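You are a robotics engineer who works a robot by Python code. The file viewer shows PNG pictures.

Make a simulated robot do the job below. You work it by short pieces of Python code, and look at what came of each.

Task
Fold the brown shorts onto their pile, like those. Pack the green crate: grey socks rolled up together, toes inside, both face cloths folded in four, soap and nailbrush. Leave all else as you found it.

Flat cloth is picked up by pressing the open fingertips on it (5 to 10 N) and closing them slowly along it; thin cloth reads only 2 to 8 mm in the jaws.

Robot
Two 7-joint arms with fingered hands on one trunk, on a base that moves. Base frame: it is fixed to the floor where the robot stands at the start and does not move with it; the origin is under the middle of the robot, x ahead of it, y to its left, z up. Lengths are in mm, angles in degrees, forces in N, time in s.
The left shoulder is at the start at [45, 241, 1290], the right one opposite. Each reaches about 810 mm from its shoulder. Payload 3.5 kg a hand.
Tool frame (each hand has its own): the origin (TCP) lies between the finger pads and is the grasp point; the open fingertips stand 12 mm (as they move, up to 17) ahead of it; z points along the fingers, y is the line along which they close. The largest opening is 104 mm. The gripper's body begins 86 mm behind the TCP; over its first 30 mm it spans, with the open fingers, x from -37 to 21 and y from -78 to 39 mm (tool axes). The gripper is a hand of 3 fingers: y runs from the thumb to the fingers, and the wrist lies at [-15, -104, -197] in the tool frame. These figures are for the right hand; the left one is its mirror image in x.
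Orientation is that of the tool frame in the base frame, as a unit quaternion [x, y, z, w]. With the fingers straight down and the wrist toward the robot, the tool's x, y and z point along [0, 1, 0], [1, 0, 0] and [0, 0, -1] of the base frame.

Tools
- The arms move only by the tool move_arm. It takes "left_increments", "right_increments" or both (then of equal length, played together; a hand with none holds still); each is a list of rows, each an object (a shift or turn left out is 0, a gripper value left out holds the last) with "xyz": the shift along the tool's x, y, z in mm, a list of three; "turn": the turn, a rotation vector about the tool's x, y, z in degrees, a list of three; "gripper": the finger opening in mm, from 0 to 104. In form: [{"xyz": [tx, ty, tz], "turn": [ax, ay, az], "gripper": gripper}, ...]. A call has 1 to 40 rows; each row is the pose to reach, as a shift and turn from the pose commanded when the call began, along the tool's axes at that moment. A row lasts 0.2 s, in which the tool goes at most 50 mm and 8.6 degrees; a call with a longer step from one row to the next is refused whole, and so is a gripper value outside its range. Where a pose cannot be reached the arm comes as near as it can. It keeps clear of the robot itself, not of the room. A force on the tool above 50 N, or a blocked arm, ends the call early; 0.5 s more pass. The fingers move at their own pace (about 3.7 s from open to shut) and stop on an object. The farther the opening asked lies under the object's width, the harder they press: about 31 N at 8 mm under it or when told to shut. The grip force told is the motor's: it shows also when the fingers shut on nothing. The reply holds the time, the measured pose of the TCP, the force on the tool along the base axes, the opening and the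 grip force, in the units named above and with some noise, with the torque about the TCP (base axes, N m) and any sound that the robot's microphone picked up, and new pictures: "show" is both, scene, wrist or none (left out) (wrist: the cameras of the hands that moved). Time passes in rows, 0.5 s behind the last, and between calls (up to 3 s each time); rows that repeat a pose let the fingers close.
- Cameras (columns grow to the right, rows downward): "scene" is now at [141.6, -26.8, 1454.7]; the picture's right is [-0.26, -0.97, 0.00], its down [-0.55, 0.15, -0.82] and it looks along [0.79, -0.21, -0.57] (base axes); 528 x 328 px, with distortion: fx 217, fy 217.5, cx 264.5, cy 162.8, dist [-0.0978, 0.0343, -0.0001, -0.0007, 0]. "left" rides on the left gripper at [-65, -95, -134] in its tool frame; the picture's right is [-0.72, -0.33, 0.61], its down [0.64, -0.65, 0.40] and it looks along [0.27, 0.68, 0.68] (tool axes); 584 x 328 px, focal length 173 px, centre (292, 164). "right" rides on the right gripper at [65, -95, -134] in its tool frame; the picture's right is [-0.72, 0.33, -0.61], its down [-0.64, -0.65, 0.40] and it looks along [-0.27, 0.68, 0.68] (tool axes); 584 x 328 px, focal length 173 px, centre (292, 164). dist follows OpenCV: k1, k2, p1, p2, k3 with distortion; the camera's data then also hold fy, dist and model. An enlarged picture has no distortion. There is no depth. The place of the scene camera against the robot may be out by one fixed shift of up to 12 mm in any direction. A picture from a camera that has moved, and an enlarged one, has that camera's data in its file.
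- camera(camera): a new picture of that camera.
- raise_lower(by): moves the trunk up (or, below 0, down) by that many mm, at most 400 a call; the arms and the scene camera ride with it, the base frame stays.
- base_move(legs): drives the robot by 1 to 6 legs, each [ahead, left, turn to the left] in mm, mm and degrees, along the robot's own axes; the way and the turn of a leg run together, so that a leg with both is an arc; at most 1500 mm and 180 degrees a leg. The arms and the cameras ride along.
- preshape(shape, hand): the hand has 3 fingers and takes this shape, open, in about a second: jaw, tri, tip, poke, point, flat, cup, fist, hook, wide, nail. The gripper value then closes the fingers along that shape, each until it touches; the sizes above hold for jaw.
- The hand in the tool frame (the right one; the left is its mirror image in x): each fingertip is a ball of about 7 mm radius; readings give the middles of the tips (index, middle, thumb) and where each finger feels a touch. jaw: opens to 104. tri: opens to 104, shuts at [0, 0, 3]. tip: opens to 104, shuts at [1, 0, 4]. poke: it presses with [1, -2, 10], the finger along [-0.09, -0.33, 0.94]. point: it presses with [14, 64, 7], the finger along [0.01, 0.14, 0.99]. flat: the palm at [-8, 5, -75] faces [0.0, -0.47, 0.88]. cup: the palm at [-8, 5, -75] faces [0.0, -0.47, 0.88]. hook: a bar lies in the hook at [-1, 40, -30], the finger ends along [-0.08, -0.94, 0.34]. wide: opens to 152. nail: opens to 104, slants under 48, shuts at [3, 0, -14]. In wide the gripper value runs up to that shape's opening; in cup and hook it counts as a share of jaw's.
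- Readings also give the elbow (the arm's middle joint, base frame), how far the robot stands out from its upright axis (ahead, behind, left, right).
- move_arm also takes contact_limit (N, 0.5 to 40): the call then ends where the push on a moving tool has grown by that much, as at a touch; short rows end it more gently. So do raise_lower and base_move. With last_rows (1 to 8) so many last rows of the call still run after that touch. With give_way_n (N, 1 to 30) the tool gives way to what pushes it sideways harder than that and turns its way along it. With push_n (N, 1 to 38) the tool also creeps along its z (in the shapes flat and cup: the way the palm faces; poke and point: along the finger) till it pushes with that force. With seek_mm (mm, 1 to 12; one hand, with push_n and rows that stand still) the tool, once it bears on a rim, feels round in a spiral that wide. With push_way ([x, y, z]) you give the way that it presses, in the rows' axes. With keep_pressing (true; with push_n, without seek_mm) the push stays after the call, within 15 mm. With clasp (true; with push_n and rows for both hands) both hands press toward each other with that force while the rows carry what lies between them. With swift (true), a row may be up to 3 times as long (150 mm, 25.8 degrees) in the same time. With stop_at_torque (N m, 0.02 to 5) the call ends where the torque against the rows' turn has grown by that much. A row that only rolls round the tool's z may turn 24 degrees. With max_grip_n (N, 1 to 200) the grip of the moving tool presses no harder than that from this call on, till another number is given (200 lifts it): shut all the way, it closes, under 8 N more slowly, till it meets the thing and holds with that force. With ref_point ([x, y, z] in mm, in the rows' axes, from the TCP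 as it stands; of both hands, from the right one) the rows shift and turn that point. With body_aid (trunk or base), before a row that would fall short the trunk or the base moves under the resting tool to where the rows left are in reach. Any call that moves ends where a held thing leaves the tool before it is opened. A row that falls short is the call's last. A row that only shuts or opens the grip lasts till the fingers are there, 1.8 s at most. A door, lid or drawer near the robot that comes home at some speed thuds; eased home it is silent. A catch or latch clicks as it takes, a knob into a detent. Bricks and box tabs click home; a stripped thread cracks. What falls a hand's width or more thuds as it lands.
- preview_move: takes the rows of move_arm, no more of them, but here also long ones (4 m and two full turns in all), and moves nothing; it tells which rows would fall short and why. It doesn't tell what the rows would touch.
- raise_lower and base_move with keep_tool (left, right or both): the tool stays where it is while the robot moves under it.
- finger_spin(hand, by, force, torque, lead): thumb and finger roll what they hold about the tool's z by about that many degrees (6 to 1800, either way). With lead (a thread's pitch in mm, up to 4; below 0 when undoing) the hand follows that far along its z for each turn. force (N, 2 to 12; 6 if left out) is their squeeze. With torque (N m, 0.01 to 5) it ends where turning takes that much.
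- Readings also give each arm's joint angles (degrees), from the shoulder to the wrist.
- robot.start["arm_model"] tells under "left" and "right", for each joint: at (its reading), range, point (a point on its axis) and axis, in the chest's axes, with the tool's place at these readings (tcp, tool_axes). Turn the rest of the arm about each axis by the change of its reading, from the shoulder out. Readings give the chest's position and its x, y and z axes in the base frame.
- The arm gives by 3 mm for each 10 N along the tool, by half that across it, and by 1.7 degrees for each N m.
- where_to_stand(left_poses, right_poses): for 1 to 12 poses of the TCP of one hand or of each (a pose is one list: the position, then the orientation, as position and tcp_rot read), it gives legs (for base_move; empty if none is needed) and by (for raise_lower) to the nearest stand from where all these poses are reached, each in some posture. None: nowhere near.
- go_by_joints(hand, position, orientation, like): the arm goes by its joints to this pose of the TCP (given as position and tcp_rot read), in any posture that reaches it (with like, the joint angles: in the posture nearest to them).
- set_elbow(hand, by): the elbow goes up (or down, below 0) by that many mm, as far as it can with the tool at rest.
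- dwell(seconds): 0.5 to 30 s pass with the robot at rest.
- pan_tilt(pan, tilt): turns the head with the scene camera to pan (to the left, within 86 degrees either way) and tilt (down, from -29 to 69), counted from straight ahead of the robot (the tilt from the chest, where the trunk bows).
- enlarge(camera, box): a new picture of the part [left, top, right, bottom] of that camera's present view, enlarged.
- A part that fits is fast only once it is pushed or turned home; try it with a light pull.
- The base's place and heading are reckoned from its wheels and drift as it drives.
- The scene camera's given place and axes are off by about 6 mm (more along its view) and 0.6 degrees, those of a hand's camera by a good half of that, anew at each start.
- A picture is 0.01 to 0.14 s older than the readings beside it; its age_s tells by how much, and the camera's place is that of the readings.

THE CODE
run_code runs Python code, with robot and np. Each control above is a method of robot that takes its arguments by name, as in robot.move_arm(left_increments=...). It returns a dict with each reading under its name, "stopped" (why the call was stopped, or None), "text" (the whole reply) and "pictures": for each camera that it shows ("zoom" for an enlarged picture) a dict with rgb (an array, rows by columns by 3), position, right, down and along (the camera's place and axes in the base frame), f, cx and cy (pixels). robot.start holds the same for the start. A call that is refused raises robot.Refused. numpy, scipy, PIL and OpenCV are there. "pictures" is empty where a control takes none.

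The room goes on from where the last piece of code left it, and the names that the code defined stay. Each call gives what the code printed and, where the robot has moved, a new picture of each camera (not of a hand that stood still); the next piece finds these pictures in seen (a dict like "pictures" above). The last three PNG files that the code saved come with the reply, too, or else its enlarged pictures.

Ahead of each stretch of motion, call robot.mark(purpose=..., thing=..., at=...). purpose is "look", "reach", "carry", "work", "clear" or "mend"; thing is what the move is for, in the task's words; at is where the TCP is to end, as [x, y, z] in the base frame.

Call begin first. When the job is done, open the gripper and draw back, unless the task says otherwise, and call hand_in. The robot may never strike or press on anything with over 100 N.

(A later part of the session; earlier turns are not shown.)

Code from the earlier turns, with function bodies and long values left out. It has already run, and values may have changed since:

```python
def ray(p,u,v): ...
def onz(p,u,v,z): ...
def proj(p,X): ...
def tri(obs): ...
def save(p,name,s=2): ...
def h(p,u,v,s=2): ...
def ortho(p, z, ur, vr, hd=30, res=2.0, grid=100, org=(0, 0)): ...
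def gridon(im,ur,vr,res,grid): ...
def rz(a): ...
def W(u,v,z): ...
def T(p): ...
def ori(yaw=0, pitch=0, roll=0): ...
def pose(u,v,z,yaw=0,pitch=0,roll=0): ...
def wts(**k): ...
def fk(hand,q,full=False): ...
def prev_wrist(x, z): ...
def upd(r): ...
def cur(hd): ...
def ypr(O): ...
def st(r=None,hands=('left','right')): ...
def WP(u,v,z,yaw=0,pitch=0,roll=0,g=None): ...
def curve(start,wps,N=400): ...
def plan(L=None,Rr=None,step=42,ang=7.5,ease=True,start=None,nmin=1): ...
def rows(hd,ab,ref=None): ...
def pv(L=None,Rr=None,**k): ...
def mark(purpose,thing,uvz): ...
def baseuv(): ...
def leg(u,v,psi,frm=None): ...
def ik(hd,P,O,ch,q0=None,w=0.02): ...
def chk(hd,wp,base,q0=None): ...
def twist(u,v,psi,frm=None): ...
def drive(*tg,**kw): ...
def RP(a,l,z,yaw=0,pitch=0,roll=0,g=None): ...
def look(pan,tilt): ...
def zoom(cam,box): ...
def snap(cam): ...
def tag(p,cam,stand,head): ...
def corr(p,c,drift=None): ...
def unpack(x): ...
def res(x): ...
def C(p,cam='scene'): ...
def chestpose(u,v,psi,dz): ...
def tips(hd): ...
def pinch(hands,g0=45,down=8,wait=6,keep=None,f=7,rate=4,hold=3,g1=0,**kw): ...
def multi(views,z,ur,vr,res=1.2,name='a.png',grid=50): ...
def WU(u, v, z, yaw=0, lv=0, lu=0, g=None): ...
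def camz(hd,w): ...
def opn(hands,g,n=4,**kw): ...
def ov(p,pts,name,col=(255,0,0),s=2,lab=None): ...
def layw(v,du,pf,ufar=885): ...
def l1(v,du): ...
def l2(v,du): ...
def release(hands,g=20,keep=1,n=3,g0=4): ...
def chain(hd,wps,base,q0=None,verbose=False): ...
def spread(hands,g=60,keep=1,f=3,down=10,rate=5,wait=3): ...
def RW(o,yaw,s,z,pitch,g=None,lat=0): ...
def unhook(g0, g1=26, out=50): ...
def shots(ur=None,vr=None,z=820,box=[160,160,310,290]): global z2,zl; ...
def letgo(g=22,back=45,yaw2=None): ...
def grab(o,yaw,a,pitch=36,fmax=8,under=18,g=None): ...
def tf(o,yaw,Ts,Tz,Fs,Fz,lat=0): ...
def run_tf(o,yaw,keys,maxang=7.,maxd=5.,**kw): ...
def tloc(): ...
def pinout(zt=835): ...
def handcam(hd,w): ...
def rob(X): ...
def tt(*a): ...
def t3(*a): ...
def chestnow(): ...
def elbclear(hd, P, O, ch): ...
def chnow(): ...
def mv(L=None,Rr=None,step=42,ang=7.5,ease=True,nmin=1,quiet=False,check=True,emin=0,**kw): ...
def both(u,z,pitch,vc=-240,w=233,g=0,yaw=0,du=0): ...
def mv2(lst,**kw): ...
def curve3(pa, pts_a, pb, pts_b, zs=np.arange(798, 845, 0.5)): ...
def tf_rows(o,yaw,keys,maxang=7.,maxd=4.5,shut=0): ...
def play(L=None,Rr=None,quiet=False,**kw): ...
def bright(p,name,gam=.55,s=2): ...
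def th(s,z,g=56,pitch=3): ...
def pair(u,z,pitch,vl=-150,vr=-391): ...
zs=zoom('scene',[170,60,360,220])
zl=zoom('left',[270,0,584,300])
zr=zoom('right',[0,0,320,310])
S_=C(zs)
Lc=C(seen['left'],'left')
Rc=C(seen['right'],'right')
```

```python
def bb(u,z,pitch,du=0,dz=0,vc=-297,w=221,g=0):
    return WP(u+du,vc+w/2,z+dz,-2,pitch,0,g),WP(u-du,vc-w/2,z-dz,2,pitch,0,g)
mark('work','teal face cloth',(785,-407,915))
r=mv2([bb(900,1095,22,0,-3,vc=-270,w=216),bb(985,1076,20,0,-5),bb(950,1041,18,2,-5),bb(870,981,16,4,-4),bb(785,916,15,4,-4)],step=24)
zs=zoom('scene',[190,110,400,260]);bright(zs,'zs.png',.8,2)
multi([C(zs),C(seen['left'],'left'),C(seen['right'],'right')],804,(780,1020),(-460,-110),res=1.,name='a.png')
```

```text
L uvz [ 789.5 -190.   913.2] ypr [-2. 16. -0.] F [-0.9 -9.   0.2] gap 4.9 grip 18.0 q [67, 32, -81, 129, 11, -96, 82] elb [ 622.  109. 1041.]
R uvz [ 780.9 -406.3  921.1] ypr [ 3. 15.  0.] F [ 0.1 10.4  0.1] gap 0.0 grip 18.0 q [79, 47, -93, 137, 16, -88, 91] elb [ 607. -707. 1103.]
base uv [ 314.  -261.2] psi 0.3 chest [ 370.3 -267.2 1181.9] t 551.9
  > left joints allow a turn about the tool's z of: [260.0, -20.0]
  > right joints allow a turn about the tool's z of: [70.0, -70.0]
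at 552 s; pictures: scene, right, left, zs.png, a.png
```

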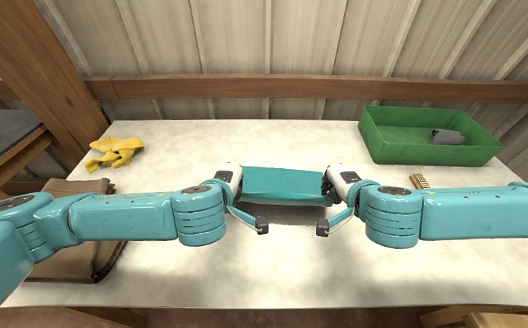

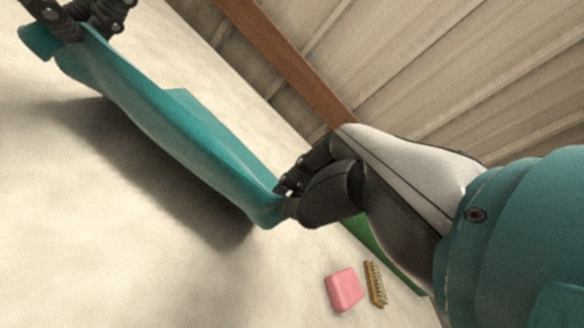

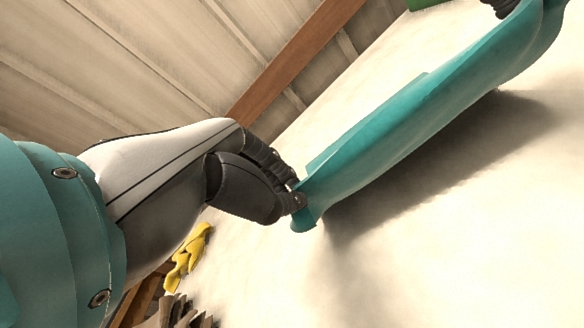

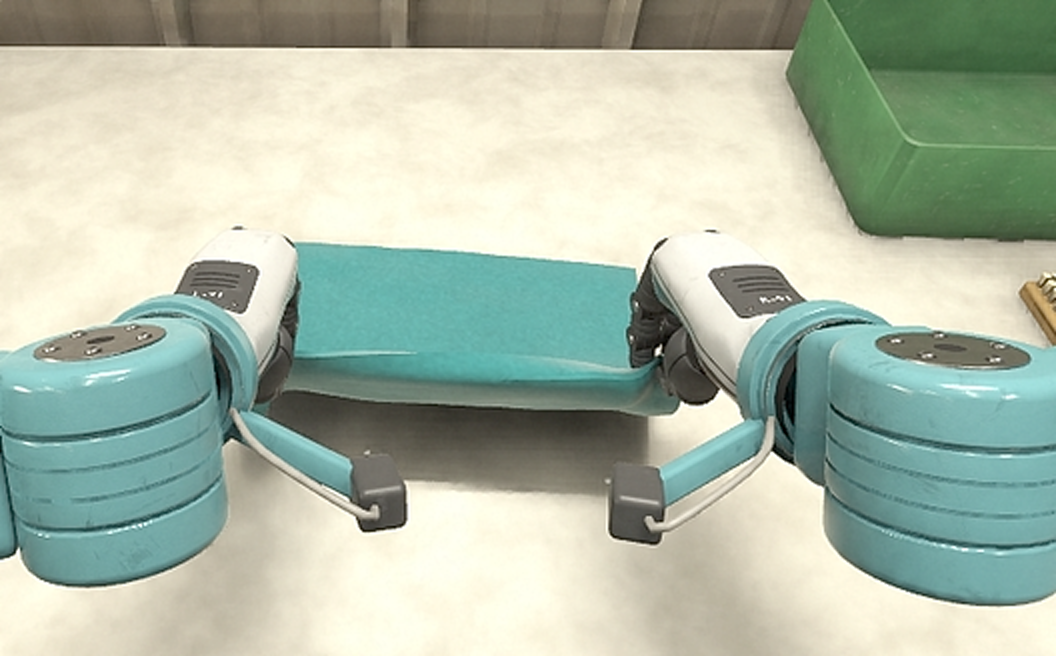

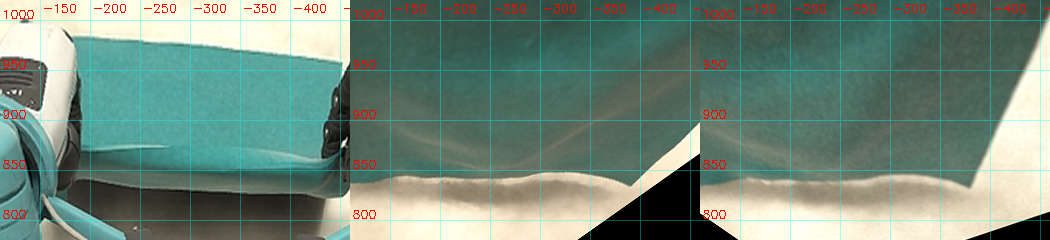

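```python
zl=zoom('left',[280,40,460,240]);zr=zoom('right',[130,60,310,240])
bright(zl,'zl.png',.6,2);bright(zr,'zr.png',.6,2)
pl_=C(snap('left'),'left');pr_=C(snap('right'),'right');S_=C(zs)
print(T(onz(*h(S_,635,268),804)),T(onz(*h(S_,300,241),804)),T(onz(*h(S_,460,253),804)))
print(T(onz(pl_,428,72,804)),T(onz(pl_,305,165,804)),T(onz(pr_,183,88,804)))
```

```text
[ 957.9 -452.   804. ] [ 985.  -186.7  804. ] [ 972.8 -315.1  804. ]
[ 951.6 -450.9  804. ] [ 990.  -175.2  804. ] [ 978.1 -174.6  804. ]
at 552 s; pictures: zl.png, zr.png
```

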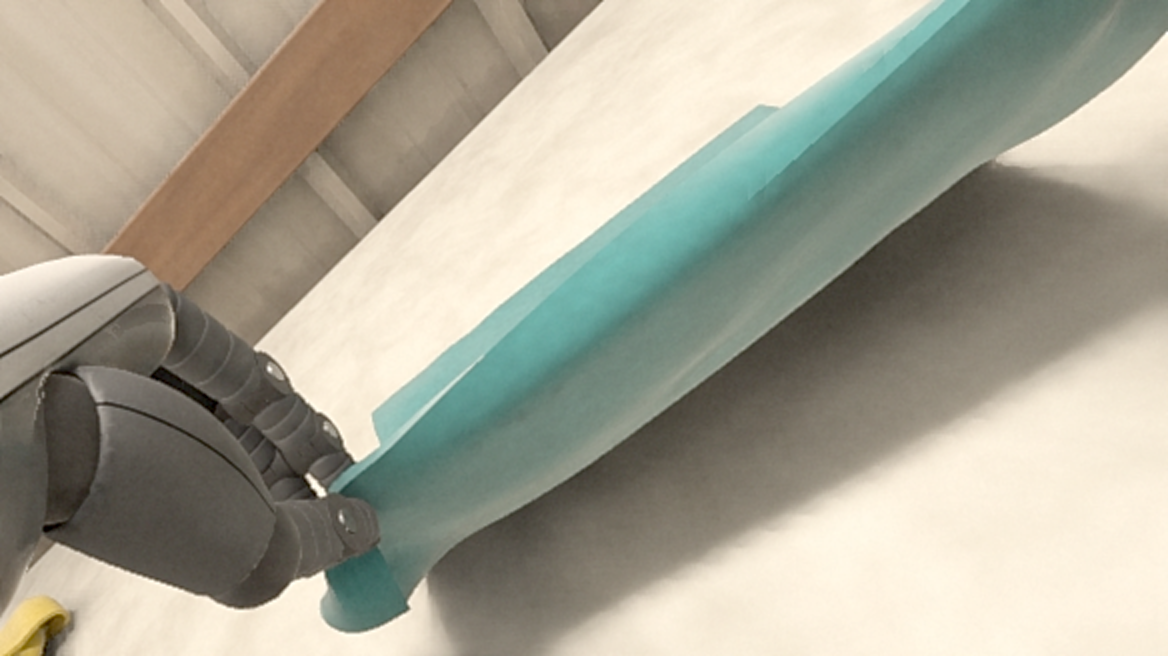

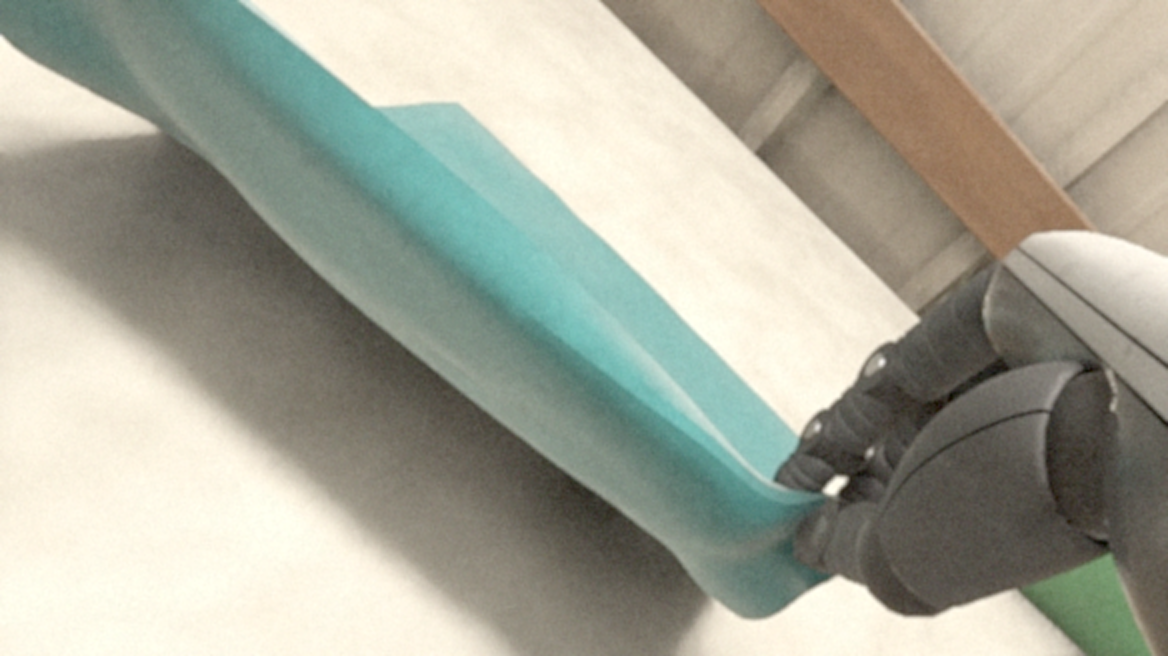

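```python
of=(969,-313);yf=-6.2
def fb(s,z,pitch,ds=11,gl=0,gr=0,dzr=0):
    return RW(of,yf,s,z,pitch,gl,86),RW(of,yf,s+ds,z+dzr,pitch,gr,-121)
mark('work','teal face cloth',(940,-432,819))
r=mv2([fb(-148,924,12,11,dzr=5),fb(-88,899,8,10,dzr=5),fb(-43,841,3,10,dzr=3),fb(-27,820,-2,11)],step=20)
zs=zoom('scene',[200,130,400,250]);bright(zs,'zs.png',.8,2)
zl=zoom('left',[260,0,584,260]);zr=zoom('right',[0,0,324,260])
bright(zl,'zl.png',.6,2);bright(zr,'zr.png',.6,2)
```

```text
L uvz [ 951.  -221.9  819.3] ypr [-6. -2.  0.] F [-0.9 -4.5  1.9] gap 4.7 grip 17.7 q [73, 10, -78, 64, 37, -62, 53] elb [ 663.    3. 1055.]
R uvz [ 939.  -434.5  819.5] ypr [-6. -2. -0.] F [-0.6  3.4  2.6] gap 0.0 grip 17.8 q [78, 30, -89, 80, 41, -62, 69] elb [ 651. -632. 1085.]
base uv [ 314.  -261.2] psi 0.3 chest [ 369.6 -267.2 1182.3] t 555.0
  > left joints allow a turn about the tool's z of: [60.0, -50.0]
  > right joints allow a turn about the tool's z of: [70.0, -80.0]
at 555 s; pictures: scene, right, left, zs.png, zl.png, zr.png
```

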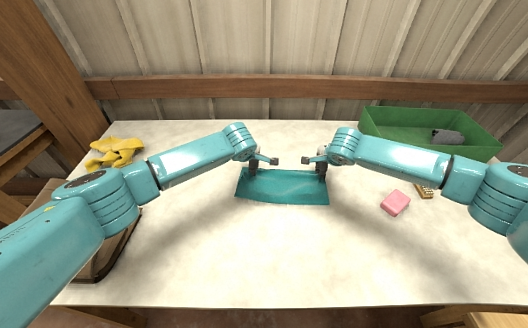

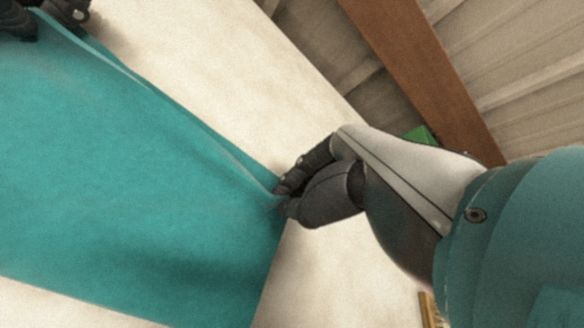

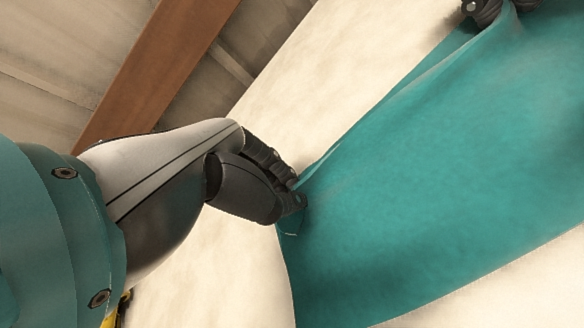

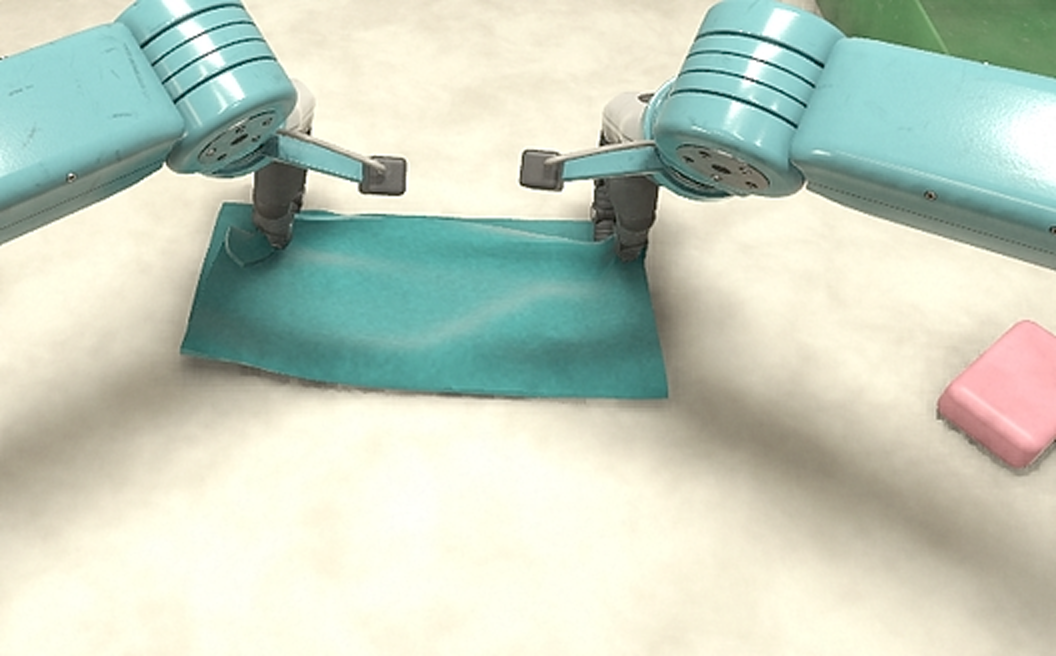

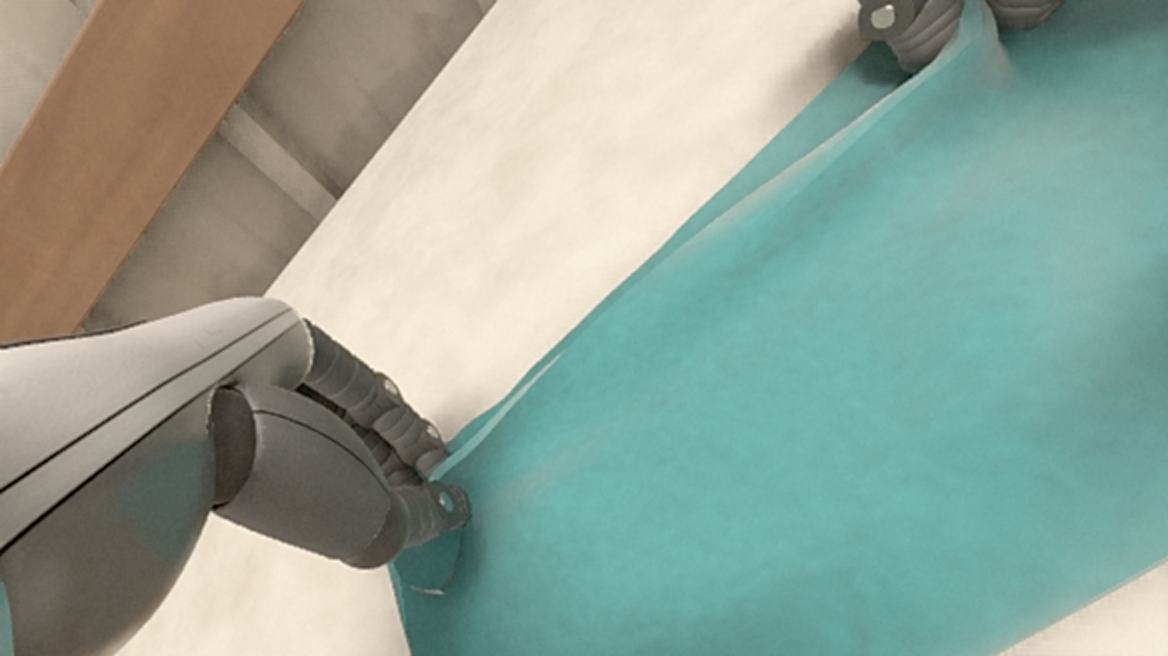

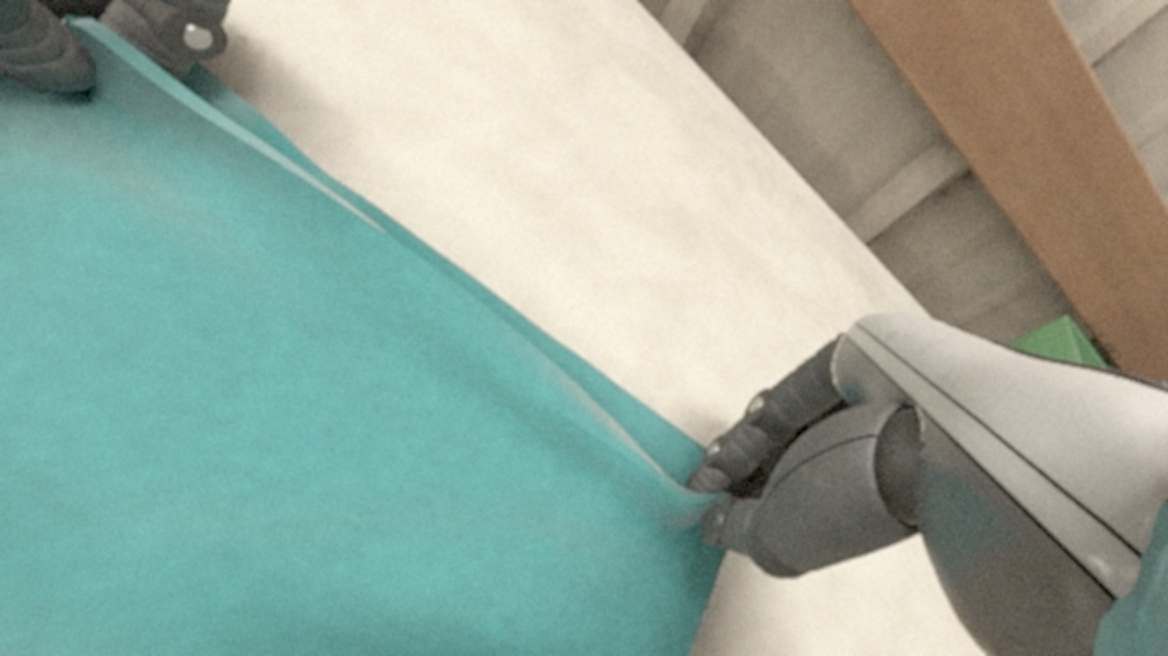

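```python
mark('clear','teal face cloth',(930,-470,900))
Lp=[RW(of,yf,-23,822,-2,8,86),RW(of,yf,-17,823,-2,20,86),RW(of,yf,-12,823,-2,30,86),RW(of,yf,-12,823,-2,30,86),RW(of,yf,-2,824,-2,30,92),RW(of,yf,12,827,-2,30,102),RW(of,yf,22,840,0,30,112),RW(of,yf,20,870,2,30,130),RW(of,yf,5,900,5,30,160),RW(of,yf,-15,930,8,30,190)]
Rp=[RW(of,yf,-12,822,-2,8,-121),RW(of,yf,-6,823,-2,20,-121),RW(of,yf,-1,823,-2,30,-121),RW(of,yf,-1,823,-2,30,-121),RW(of,yf,8,824,-2,30,-121),RW(of,yf,18,828,-2,32,-122),RW(of,yf,22,842,0,36,-124),RW(of,yf,15,868,2,42,-132)]
Rp+=[(W(*(T(RW(of,yf,0,0,0,0,-145)[0])[:2]),888),ori(yf+7,3,0),46),(W(*(T(RW(of,yf,-18,0,0,0,-155)[0])[:2]),900),ori(yf+14,4,0),46)]
r=play(L=Lp,Rr=Rp)
zs=zoom('scene',[215,140,355,225]);bright(zs,'zs.png',.8,2)
multi([C(zs)],808,(790,1020),(-490,-130),res=.5,name='a.png')
```

```text
L uvz [ 974.8 -119.8  927.5] ypr [-6.  8. -0.] F [ 0.2 -0.7 -0.4] gap 32.5 grip 0.0 q [78, 31, -72, 85, 39, -64, 51] elb [ 648.  105. 1093.]
R uvz [ 934.4 -467.   898.3] ypr [ 8.  4. -1.] F [-0.   0.6  0.1] gap 45.0 grip 0.1 q [85, 44, -88, 94, 46, -56, 56] elb [ 624. -694. 1124.]
base uv [ 314.  -261.2] psi 0.3 chest [ 370.8 -267.5 1181.5] t 557.5
  > left joints allow a turn about the tool's z of: [80.0, -90.0]
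  > right joints allow a turn about the tool's z of: [120.0, -90.0]
at 558 s; pictures: scene, right, left, zs.png, a.png
```

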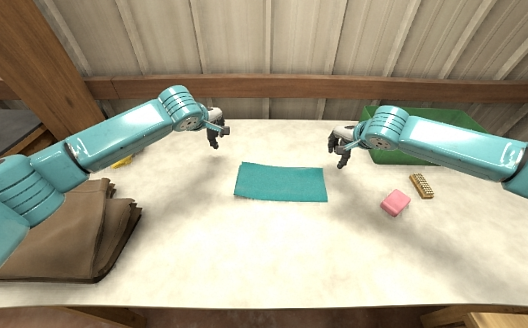

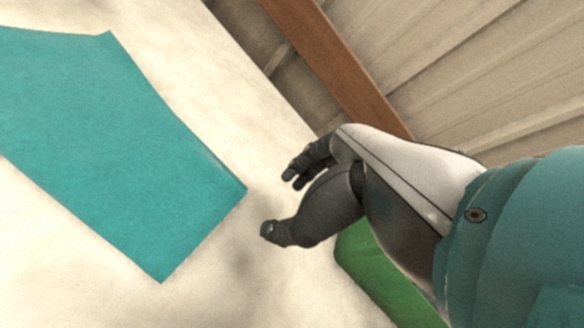

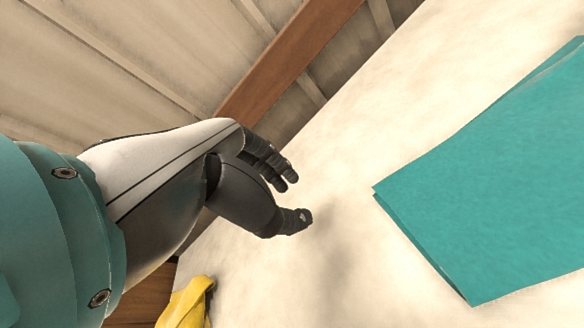

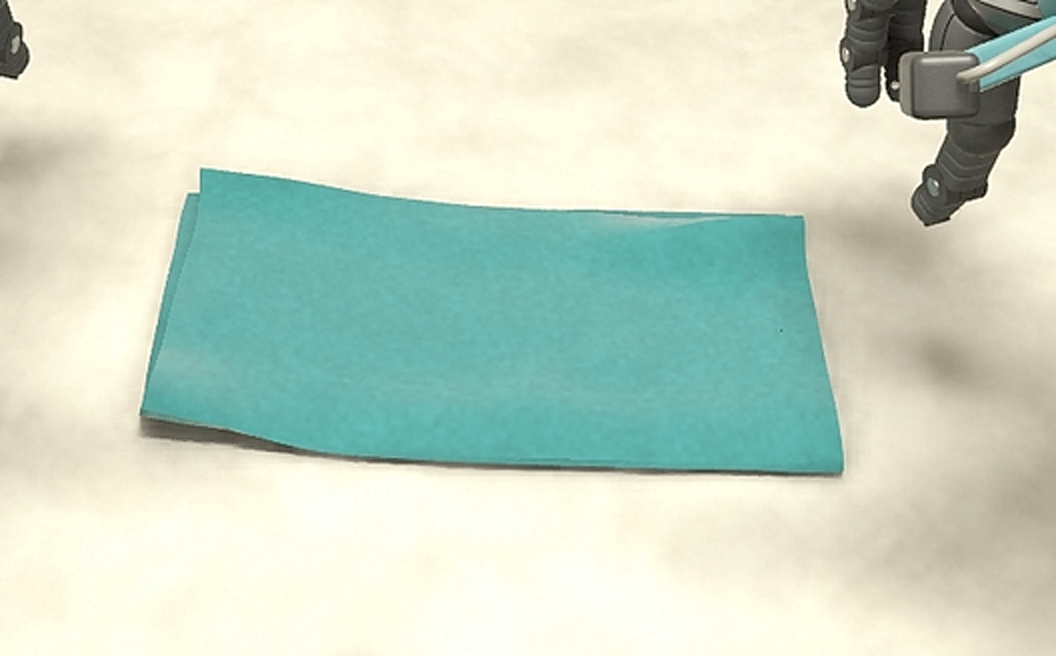

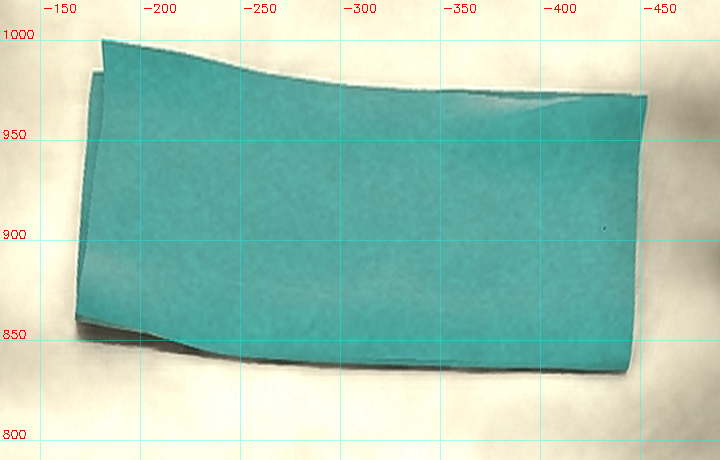

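```python
import linecache,re
ks=sorted([k for k in linecache.cache if re.fullmatch(r'code\d+',k)],key=lambda k:int(k[4:]))
print(len(ks),ks[:3],ks[-3:])
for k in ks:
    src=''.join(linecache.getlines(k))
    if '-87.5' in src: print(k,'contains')
i=[n for n,k in enumerate(ks) if '-87.5' in ''.join(linecache.getlines(k))][0]
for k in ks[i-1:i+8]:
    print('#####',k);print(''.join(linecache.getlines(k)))
```

```text
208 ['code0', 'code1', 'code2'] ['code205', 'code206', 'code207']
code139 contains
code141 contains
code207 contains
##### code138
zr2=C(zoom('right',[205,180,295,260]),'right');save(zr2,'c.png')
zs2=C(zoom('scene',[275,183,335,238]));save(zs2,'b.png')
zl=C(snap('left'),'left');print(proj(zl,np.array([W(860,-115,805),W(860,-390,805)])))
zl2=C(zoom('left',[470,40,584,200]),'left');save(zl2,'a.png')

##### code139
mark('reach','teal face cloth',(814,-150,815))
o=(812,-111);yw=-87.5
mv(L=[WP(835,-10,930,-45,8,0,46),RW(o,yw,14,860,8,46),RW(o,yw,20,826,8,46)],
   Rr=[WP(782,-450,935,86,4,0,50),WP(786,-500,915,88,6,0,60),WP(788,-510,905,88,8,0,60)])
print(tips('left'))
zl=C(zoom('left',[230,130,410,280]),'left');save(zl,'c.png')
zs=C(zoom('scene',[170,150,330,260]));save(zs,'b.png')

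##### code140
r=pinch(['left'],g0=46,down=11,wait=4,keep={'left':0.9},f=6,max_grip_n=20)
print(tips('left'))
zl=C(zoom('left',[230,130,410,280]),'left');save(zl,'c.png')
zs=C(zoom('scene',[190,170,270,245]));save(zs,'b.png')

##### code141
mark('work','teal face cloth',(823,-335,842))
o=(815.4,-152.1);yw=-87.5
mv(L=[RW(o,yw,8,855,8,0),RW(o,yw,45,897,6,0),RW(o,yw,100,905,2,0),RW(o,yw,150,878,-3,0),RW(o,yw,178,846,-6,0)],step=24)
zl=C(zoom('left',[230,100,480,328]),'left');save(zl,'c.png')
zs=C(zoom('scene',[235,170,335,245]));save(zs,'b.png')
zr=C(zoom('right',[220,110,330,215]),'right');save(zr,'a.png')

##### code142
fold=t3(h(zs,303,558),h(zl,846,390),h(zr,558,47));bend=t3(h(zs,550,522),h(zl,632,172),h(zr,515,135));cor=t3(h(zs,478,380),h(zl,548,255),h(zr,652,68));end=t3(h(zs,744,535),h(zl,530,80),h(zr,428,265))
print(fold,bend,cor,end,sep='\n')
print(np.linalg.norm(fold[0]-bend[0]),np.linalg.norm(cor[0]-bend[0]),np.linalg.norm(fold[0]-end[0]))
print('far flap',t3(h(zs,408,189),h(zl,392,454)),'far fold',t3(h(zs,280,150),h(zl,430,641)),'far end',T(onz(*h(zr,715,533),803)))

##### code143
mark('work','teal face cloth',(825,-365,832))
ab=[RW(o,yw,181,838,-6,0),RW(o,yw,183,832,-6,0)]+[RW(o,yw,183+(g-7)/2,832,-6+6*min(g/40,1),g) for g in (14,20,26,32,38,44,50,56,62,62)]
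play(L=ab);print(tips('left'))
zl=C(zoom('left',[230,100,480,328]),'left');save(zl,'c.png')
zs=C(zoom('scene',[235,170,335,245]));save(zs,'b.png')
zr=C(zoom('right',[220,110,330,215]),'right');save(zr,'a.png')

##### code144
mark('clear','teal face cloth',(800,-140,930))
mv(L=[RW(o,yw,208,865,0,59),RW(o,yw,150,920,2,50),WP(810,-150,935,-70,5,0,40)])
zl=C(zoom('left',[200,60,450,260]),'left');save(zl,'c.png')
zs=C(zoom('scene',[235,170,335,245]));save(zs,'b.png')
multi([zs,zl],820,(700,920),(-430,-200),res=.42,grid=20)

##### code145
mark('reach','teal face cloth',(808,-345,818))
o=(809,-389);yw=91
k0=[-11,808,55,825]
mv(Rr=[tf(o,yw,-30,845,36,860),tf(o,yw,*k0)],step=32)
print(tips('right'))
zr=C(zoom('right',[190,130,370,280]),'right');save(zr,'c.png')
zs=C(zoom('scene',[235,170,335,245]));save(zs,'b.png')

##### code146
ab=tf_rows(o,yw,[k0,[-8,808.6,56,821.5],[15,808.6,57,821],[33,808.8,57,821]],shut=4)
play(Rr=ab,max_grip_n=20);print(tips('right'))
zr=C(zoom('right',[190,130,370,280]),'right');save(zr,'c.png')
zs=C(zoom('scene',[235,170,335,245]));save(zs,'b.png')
at 558 s; pictures: none, as the robot has not moved
```

```python
o=(903,-448.5);yw=86.3
mark('reach','teal face cloth',(904,-428,826))
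r=mv(L=[WP(880,-70,990,-6,10,0,34),WP(780,-40,1030,-6,14,0,34)],Rr=[WP(915,-465,890,50,6,0,46),RW(o,yw,14,860,8,46),RW(o,yw,20,826,8,46)])
print(tips('right'))
zr=C(zoom('right',[174,130,354,280]),'right');bright(zr,'c.png',.7)
zs=C(zoom('scene',[290,150,370,220]));bright(zs,'b.png',.8)
```

```text
Traceback (most recent call last):
  File "code208", line 3, in <module>
    r=mv(L=[WP(880,-70,990,-6,10,0,34),WP(780,-40,1030,-6,14,0,34)],Rr=[WP(915,-465,890,50,6,0,46),RW(o,yw,14,860,8,46),RW(o,yw,20,826,8,46)])
  File "code114", line 6, in mv
    pl=plan(L,Rr,step,ang,ease,nmin=nmin)
  File "code11", line 29, in plan
    n=len(next(iter(hs.values())));assert all(len(v)==n for v in hs.values())
                                          ~~~^^^^^^^^^^^^^^^^^^^^^^^^^^^^^^^^
AssertionError
at 558 s; pictures: none, as the robot has not moved
```

```python
r=mv(L=[WP(900,-80,980,-6,10,0,34),WP(810,-45,1020,-6,13,0,34),WP(780,-40,1030,-6,14,0,34)],Rr=[WP(915,-465,890,50,6,0,46),RW(o,yw,14,860,8,46),RW(o,yw,20,826,8,46)])
print(tips('right'))
zr=C(zoom('right',[174,130,354,280]),'right');bright(zr,'c.png',.7)
zs=C(zoom('scene',[290,150,370,220]));bright(zs,'b.png',.8)
```

```text
L uvz [ 780.1  -39.8 1030.3] ypr [-6. 14.  0.] F [-0.2  0.5 -1.2] gap 35.4 grip 0.0 q [77, 67, -62, 142, 45, -80, 66] elb [ 525.  241. 1140.]
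R uvz [ 903.3 -428.3  826.3] ypr [86.  8.  0.] F [-0.1 -0.8  0.9] gap 45.0 grip 0.0 q [74, 29, -74, 50, 117, -66, -81] elb [ 648. -628. 1070.]
base uv [ 314.  -261.2] psi 0.3 chest [ 370.2 -267.3 1181.9] t 560.6
  > left joints allow a turn about the tool's z of: [240.0, -90.0]
  > right joints allow a turn about the tool's z of: [40.0, -20.0]
[[ 898.8 -397.6  827. ]
 [ 916.  -399.1  827.2]
 [ 900.6 -458.6  819.3]]
at 561 s; pictures: scene, right, left, c.png, b.png
```

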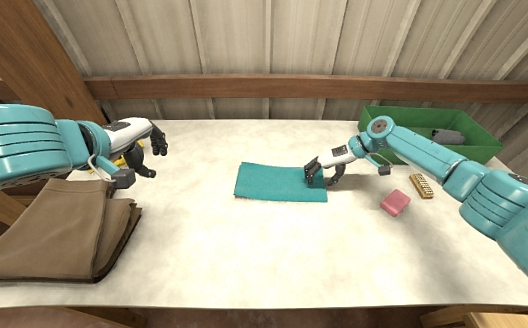

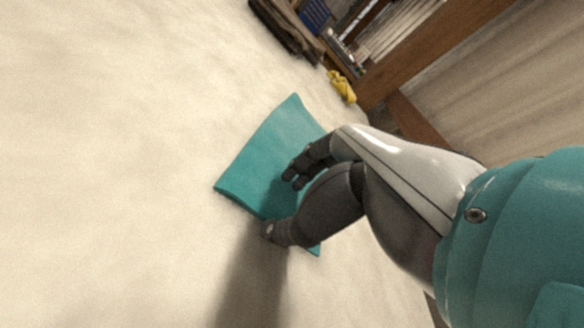

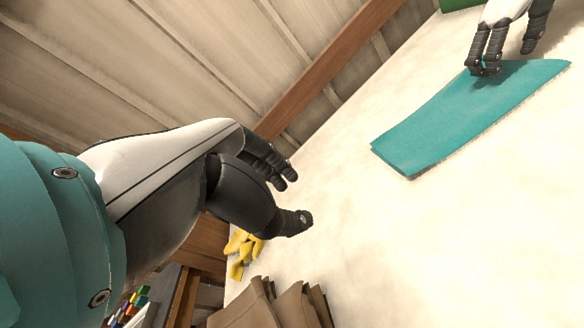

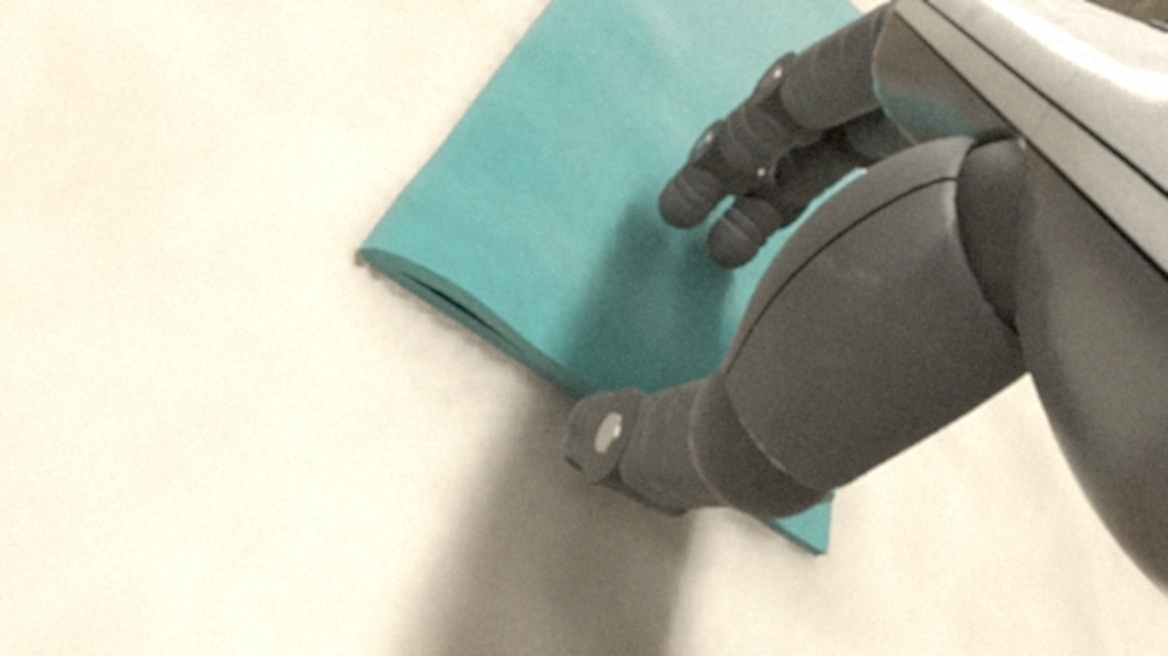

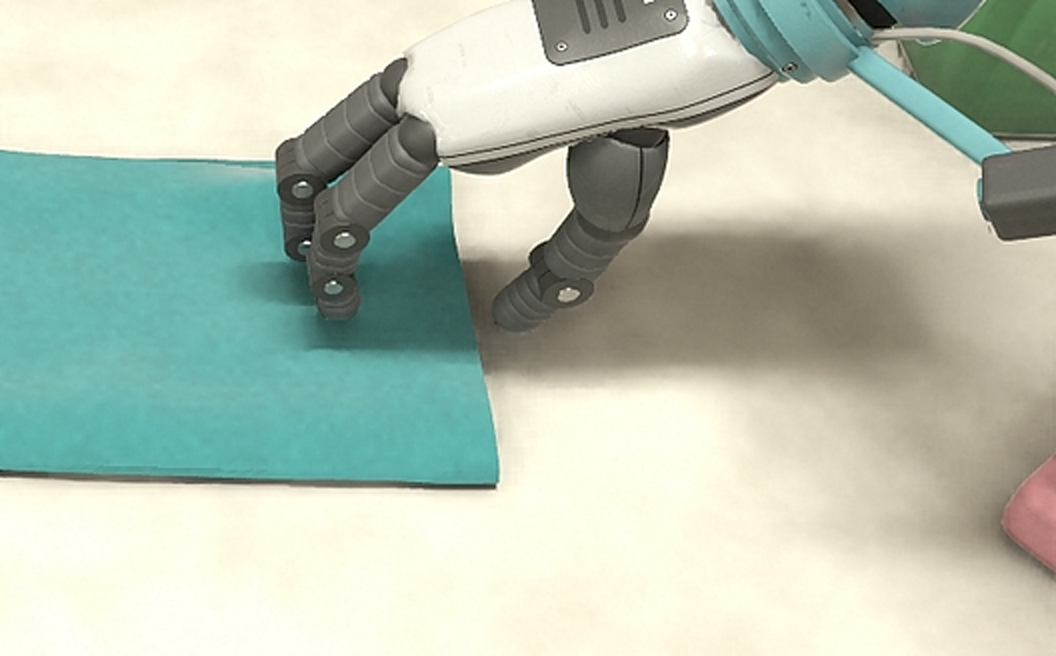

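```python
arc=[RW(o,yw,41+s,z_,p,0) for s,z_,p in ((8,855,8),(45,897,6),(100,905,2),(150,878,-3),(178,846,-6),(183,832,-6),(210,832,0))]
pl=plan(None,arc,42,7.5,True,nmin=1)
t=robot.preview_move(right_increments=rows('right',pl['right'][:40]))['text'];print(t)
```

```text
right hand would fall short: row 8, 9 (row 8: the arm is stretched; short by 17.0 mm and 2.0 degrees; the last pose is in reach with the trunk moved by -150.0 mm; with body_aid the robot looks for a place from which the rows are in reach)
right fingertips at the last pose, as now bent (base frame): [[876.0, 312.0, 828.0], [891.0, 320.0, 828.0], [909.0, 260.0, 829.0]]
at 561 s; pictures: scene
```

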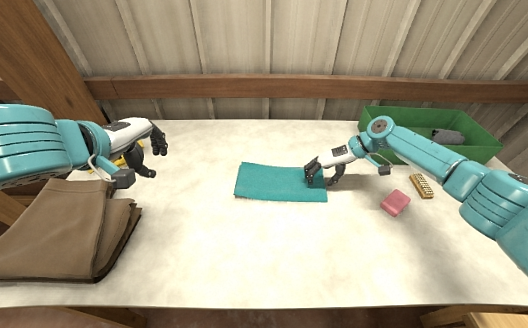

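```python
mark('reach','teal face cloth',(904,-428,826))
r=drive((314,-261,16),keep_tool='right')
ps=look(-20,42)
zs=C(zoom('scene',[200,150,340,237]));bright(zs,'b.png',.8)
zr=C(zoom('right',[174,80,354,280]),'right')
multi([zs,zr],808,(790,1020),(-490,-130),res=.62,name='a.png')
print(tips('right'))
```

```text
L uvz [ 701.6   76.7 1030.2] ypr [10. 14.  0.] F [-0.2  0.4 -1.1] gap 35.4 grip 0.1 q [78, 67, -62, 141, 45, -80, 66] elb [ 380.  278. 1140.]
R uvz [ 902.9 -429.1  826.6] ypr [86.  8.  0.] F [ 0.6 -0.2  0. ] gap 45.0 grip 0.0 q [65, 60, -73, 75, 123, -55, -76] elb [ 667. -674. 1089.]
base uv [ 317.9 -269.3] psi 16.1 chest [ 368.3 -252.9 1181.4] t 563.4
[[ 898.6 -398.2  827.2]
 [ 915.9 -399.7  827.5]
 [ 900.5 -459.2  819.6]]
at 565 s; pictures: scene, left, b.png, a.png
```

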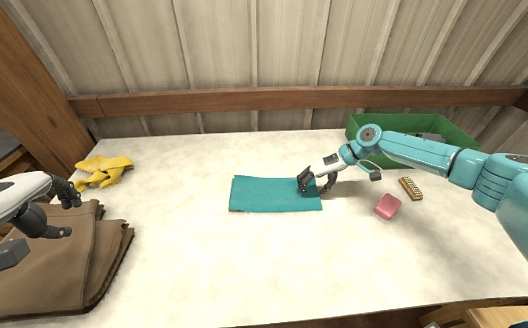

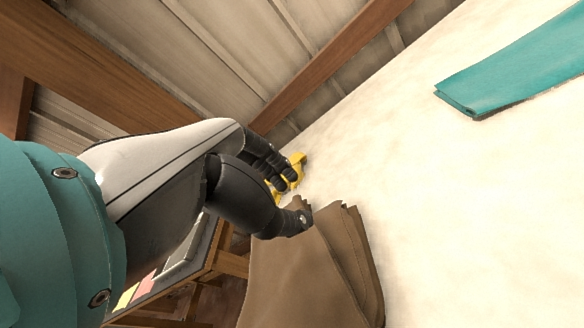

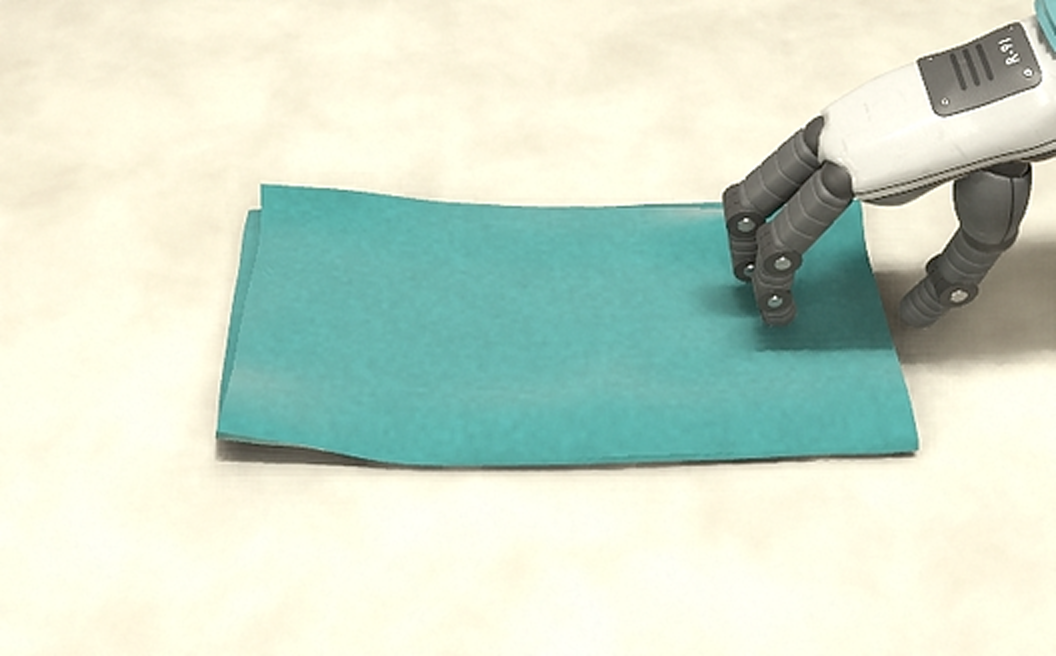

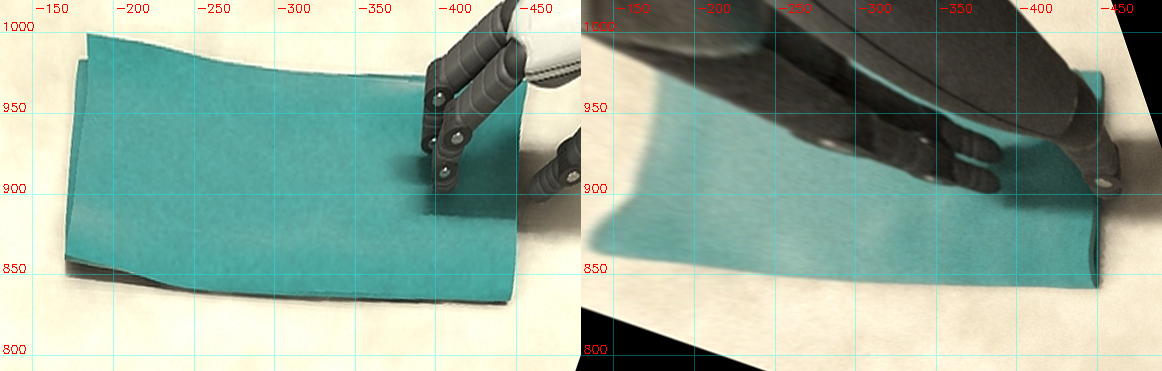

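```python
mark('reach','teal face cloth',(906,-411,815))
o=(905,-451);yw=86.3
r=mv(Rr=[RW(o,yw,19,821,8,46)],quiet=True)
r=pinch(['right'],g0=46,down=7,wait=4,keep={'right':0.9},f=6,max_grip_n=20)
print(tips('right'))
zr=C(zoom('right',[174,130,354,280]),'right');bright(zr,'c.png',.7)
zs=C(zoom('scene',[275,160,355,220]));bright(zs,'b.png',.8)
```

```text
R uvz [ 907.4 -412.3  813.9] ypr [86.  8.  0.] F [ 0.3 -2.   6.5] gap 8.1 grip 20.5 q [64, 56, -72, 73, 122, -54, -76] elb [ 674. -661. 1079.]
base uv [ 317.9 -269.3] psi 16.1 chest [ 367.8 -253.  1181.5] t 569.3
  > right joints allow a turn about the tool's z of: [30.0, -100.0]
[[ 903.5 -402.1  811.5]
 [ 918.9 -404.5  813.1]
 [ 906.7 -417.1  812.6]]
at 569 s; pictures: scene, right, c.png, b.png
```

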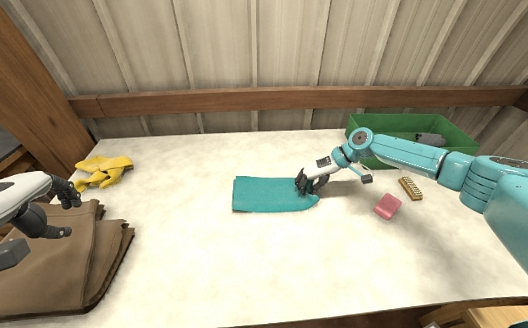

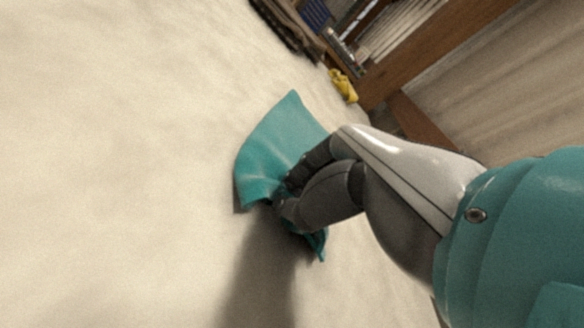

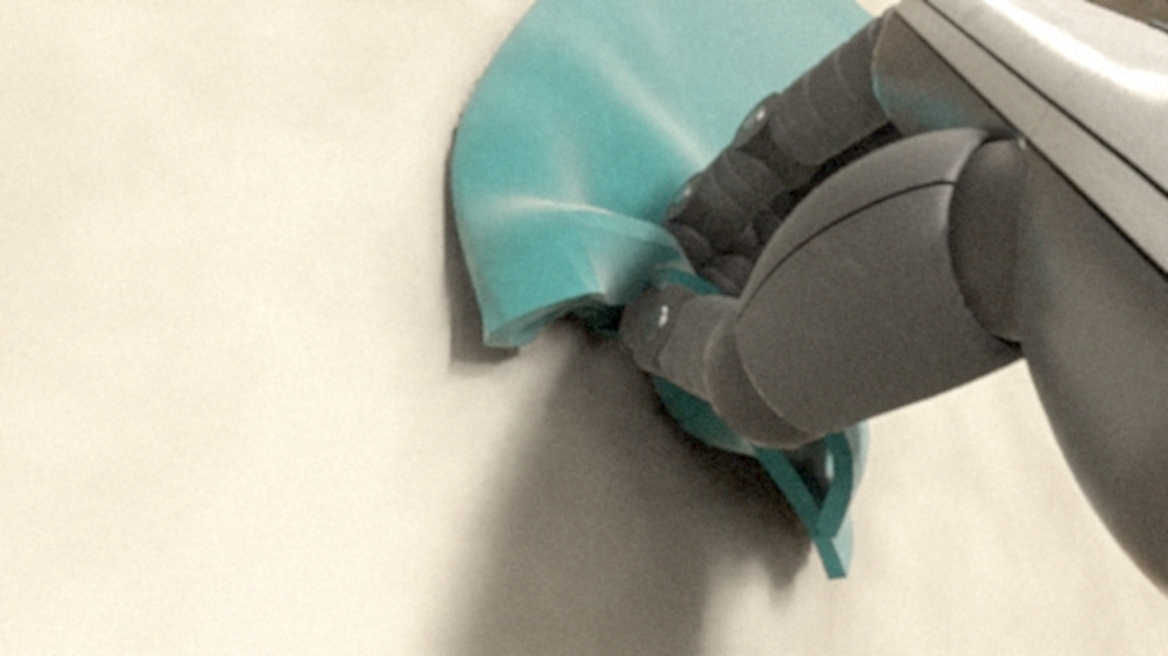

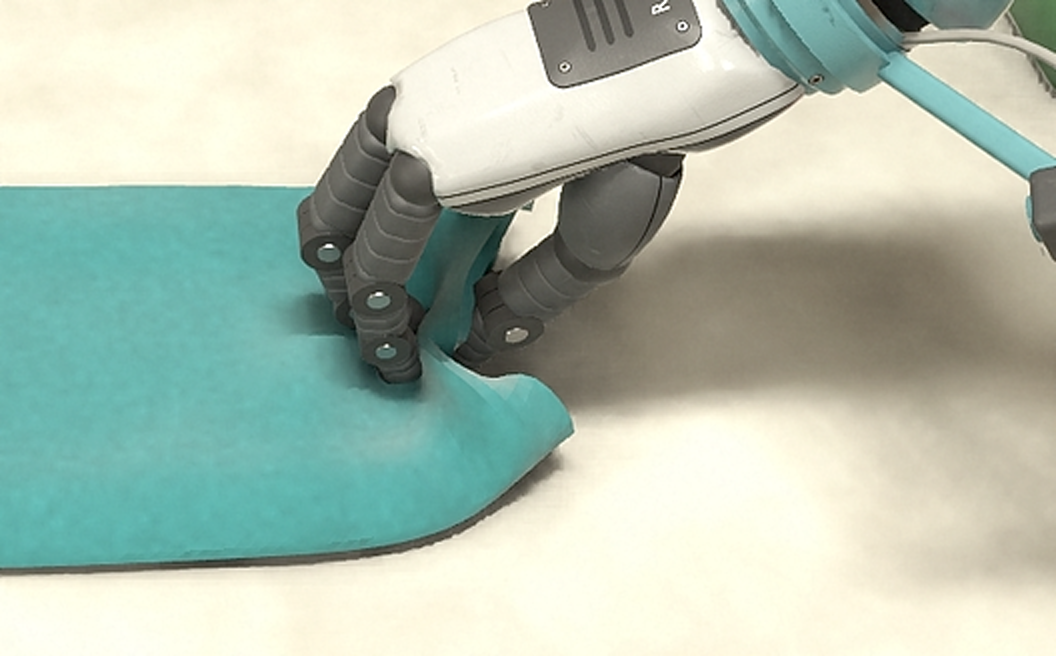

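```python
zr=C(zoom('right',[240,175,320,225]),'right');bright(zr,'c.png',.45)
zs=C(zoom('scene',[295,172,331,204]));bright(zs,'b.png',.55)
zs2=C(zoom('scene',[215,150,345,230]));multi([zs2],808,(790,1020),(-490,-130),res=.5,name='a.png')
```

```text
at 569 s; pictures: c.png, b.png, a.png
```

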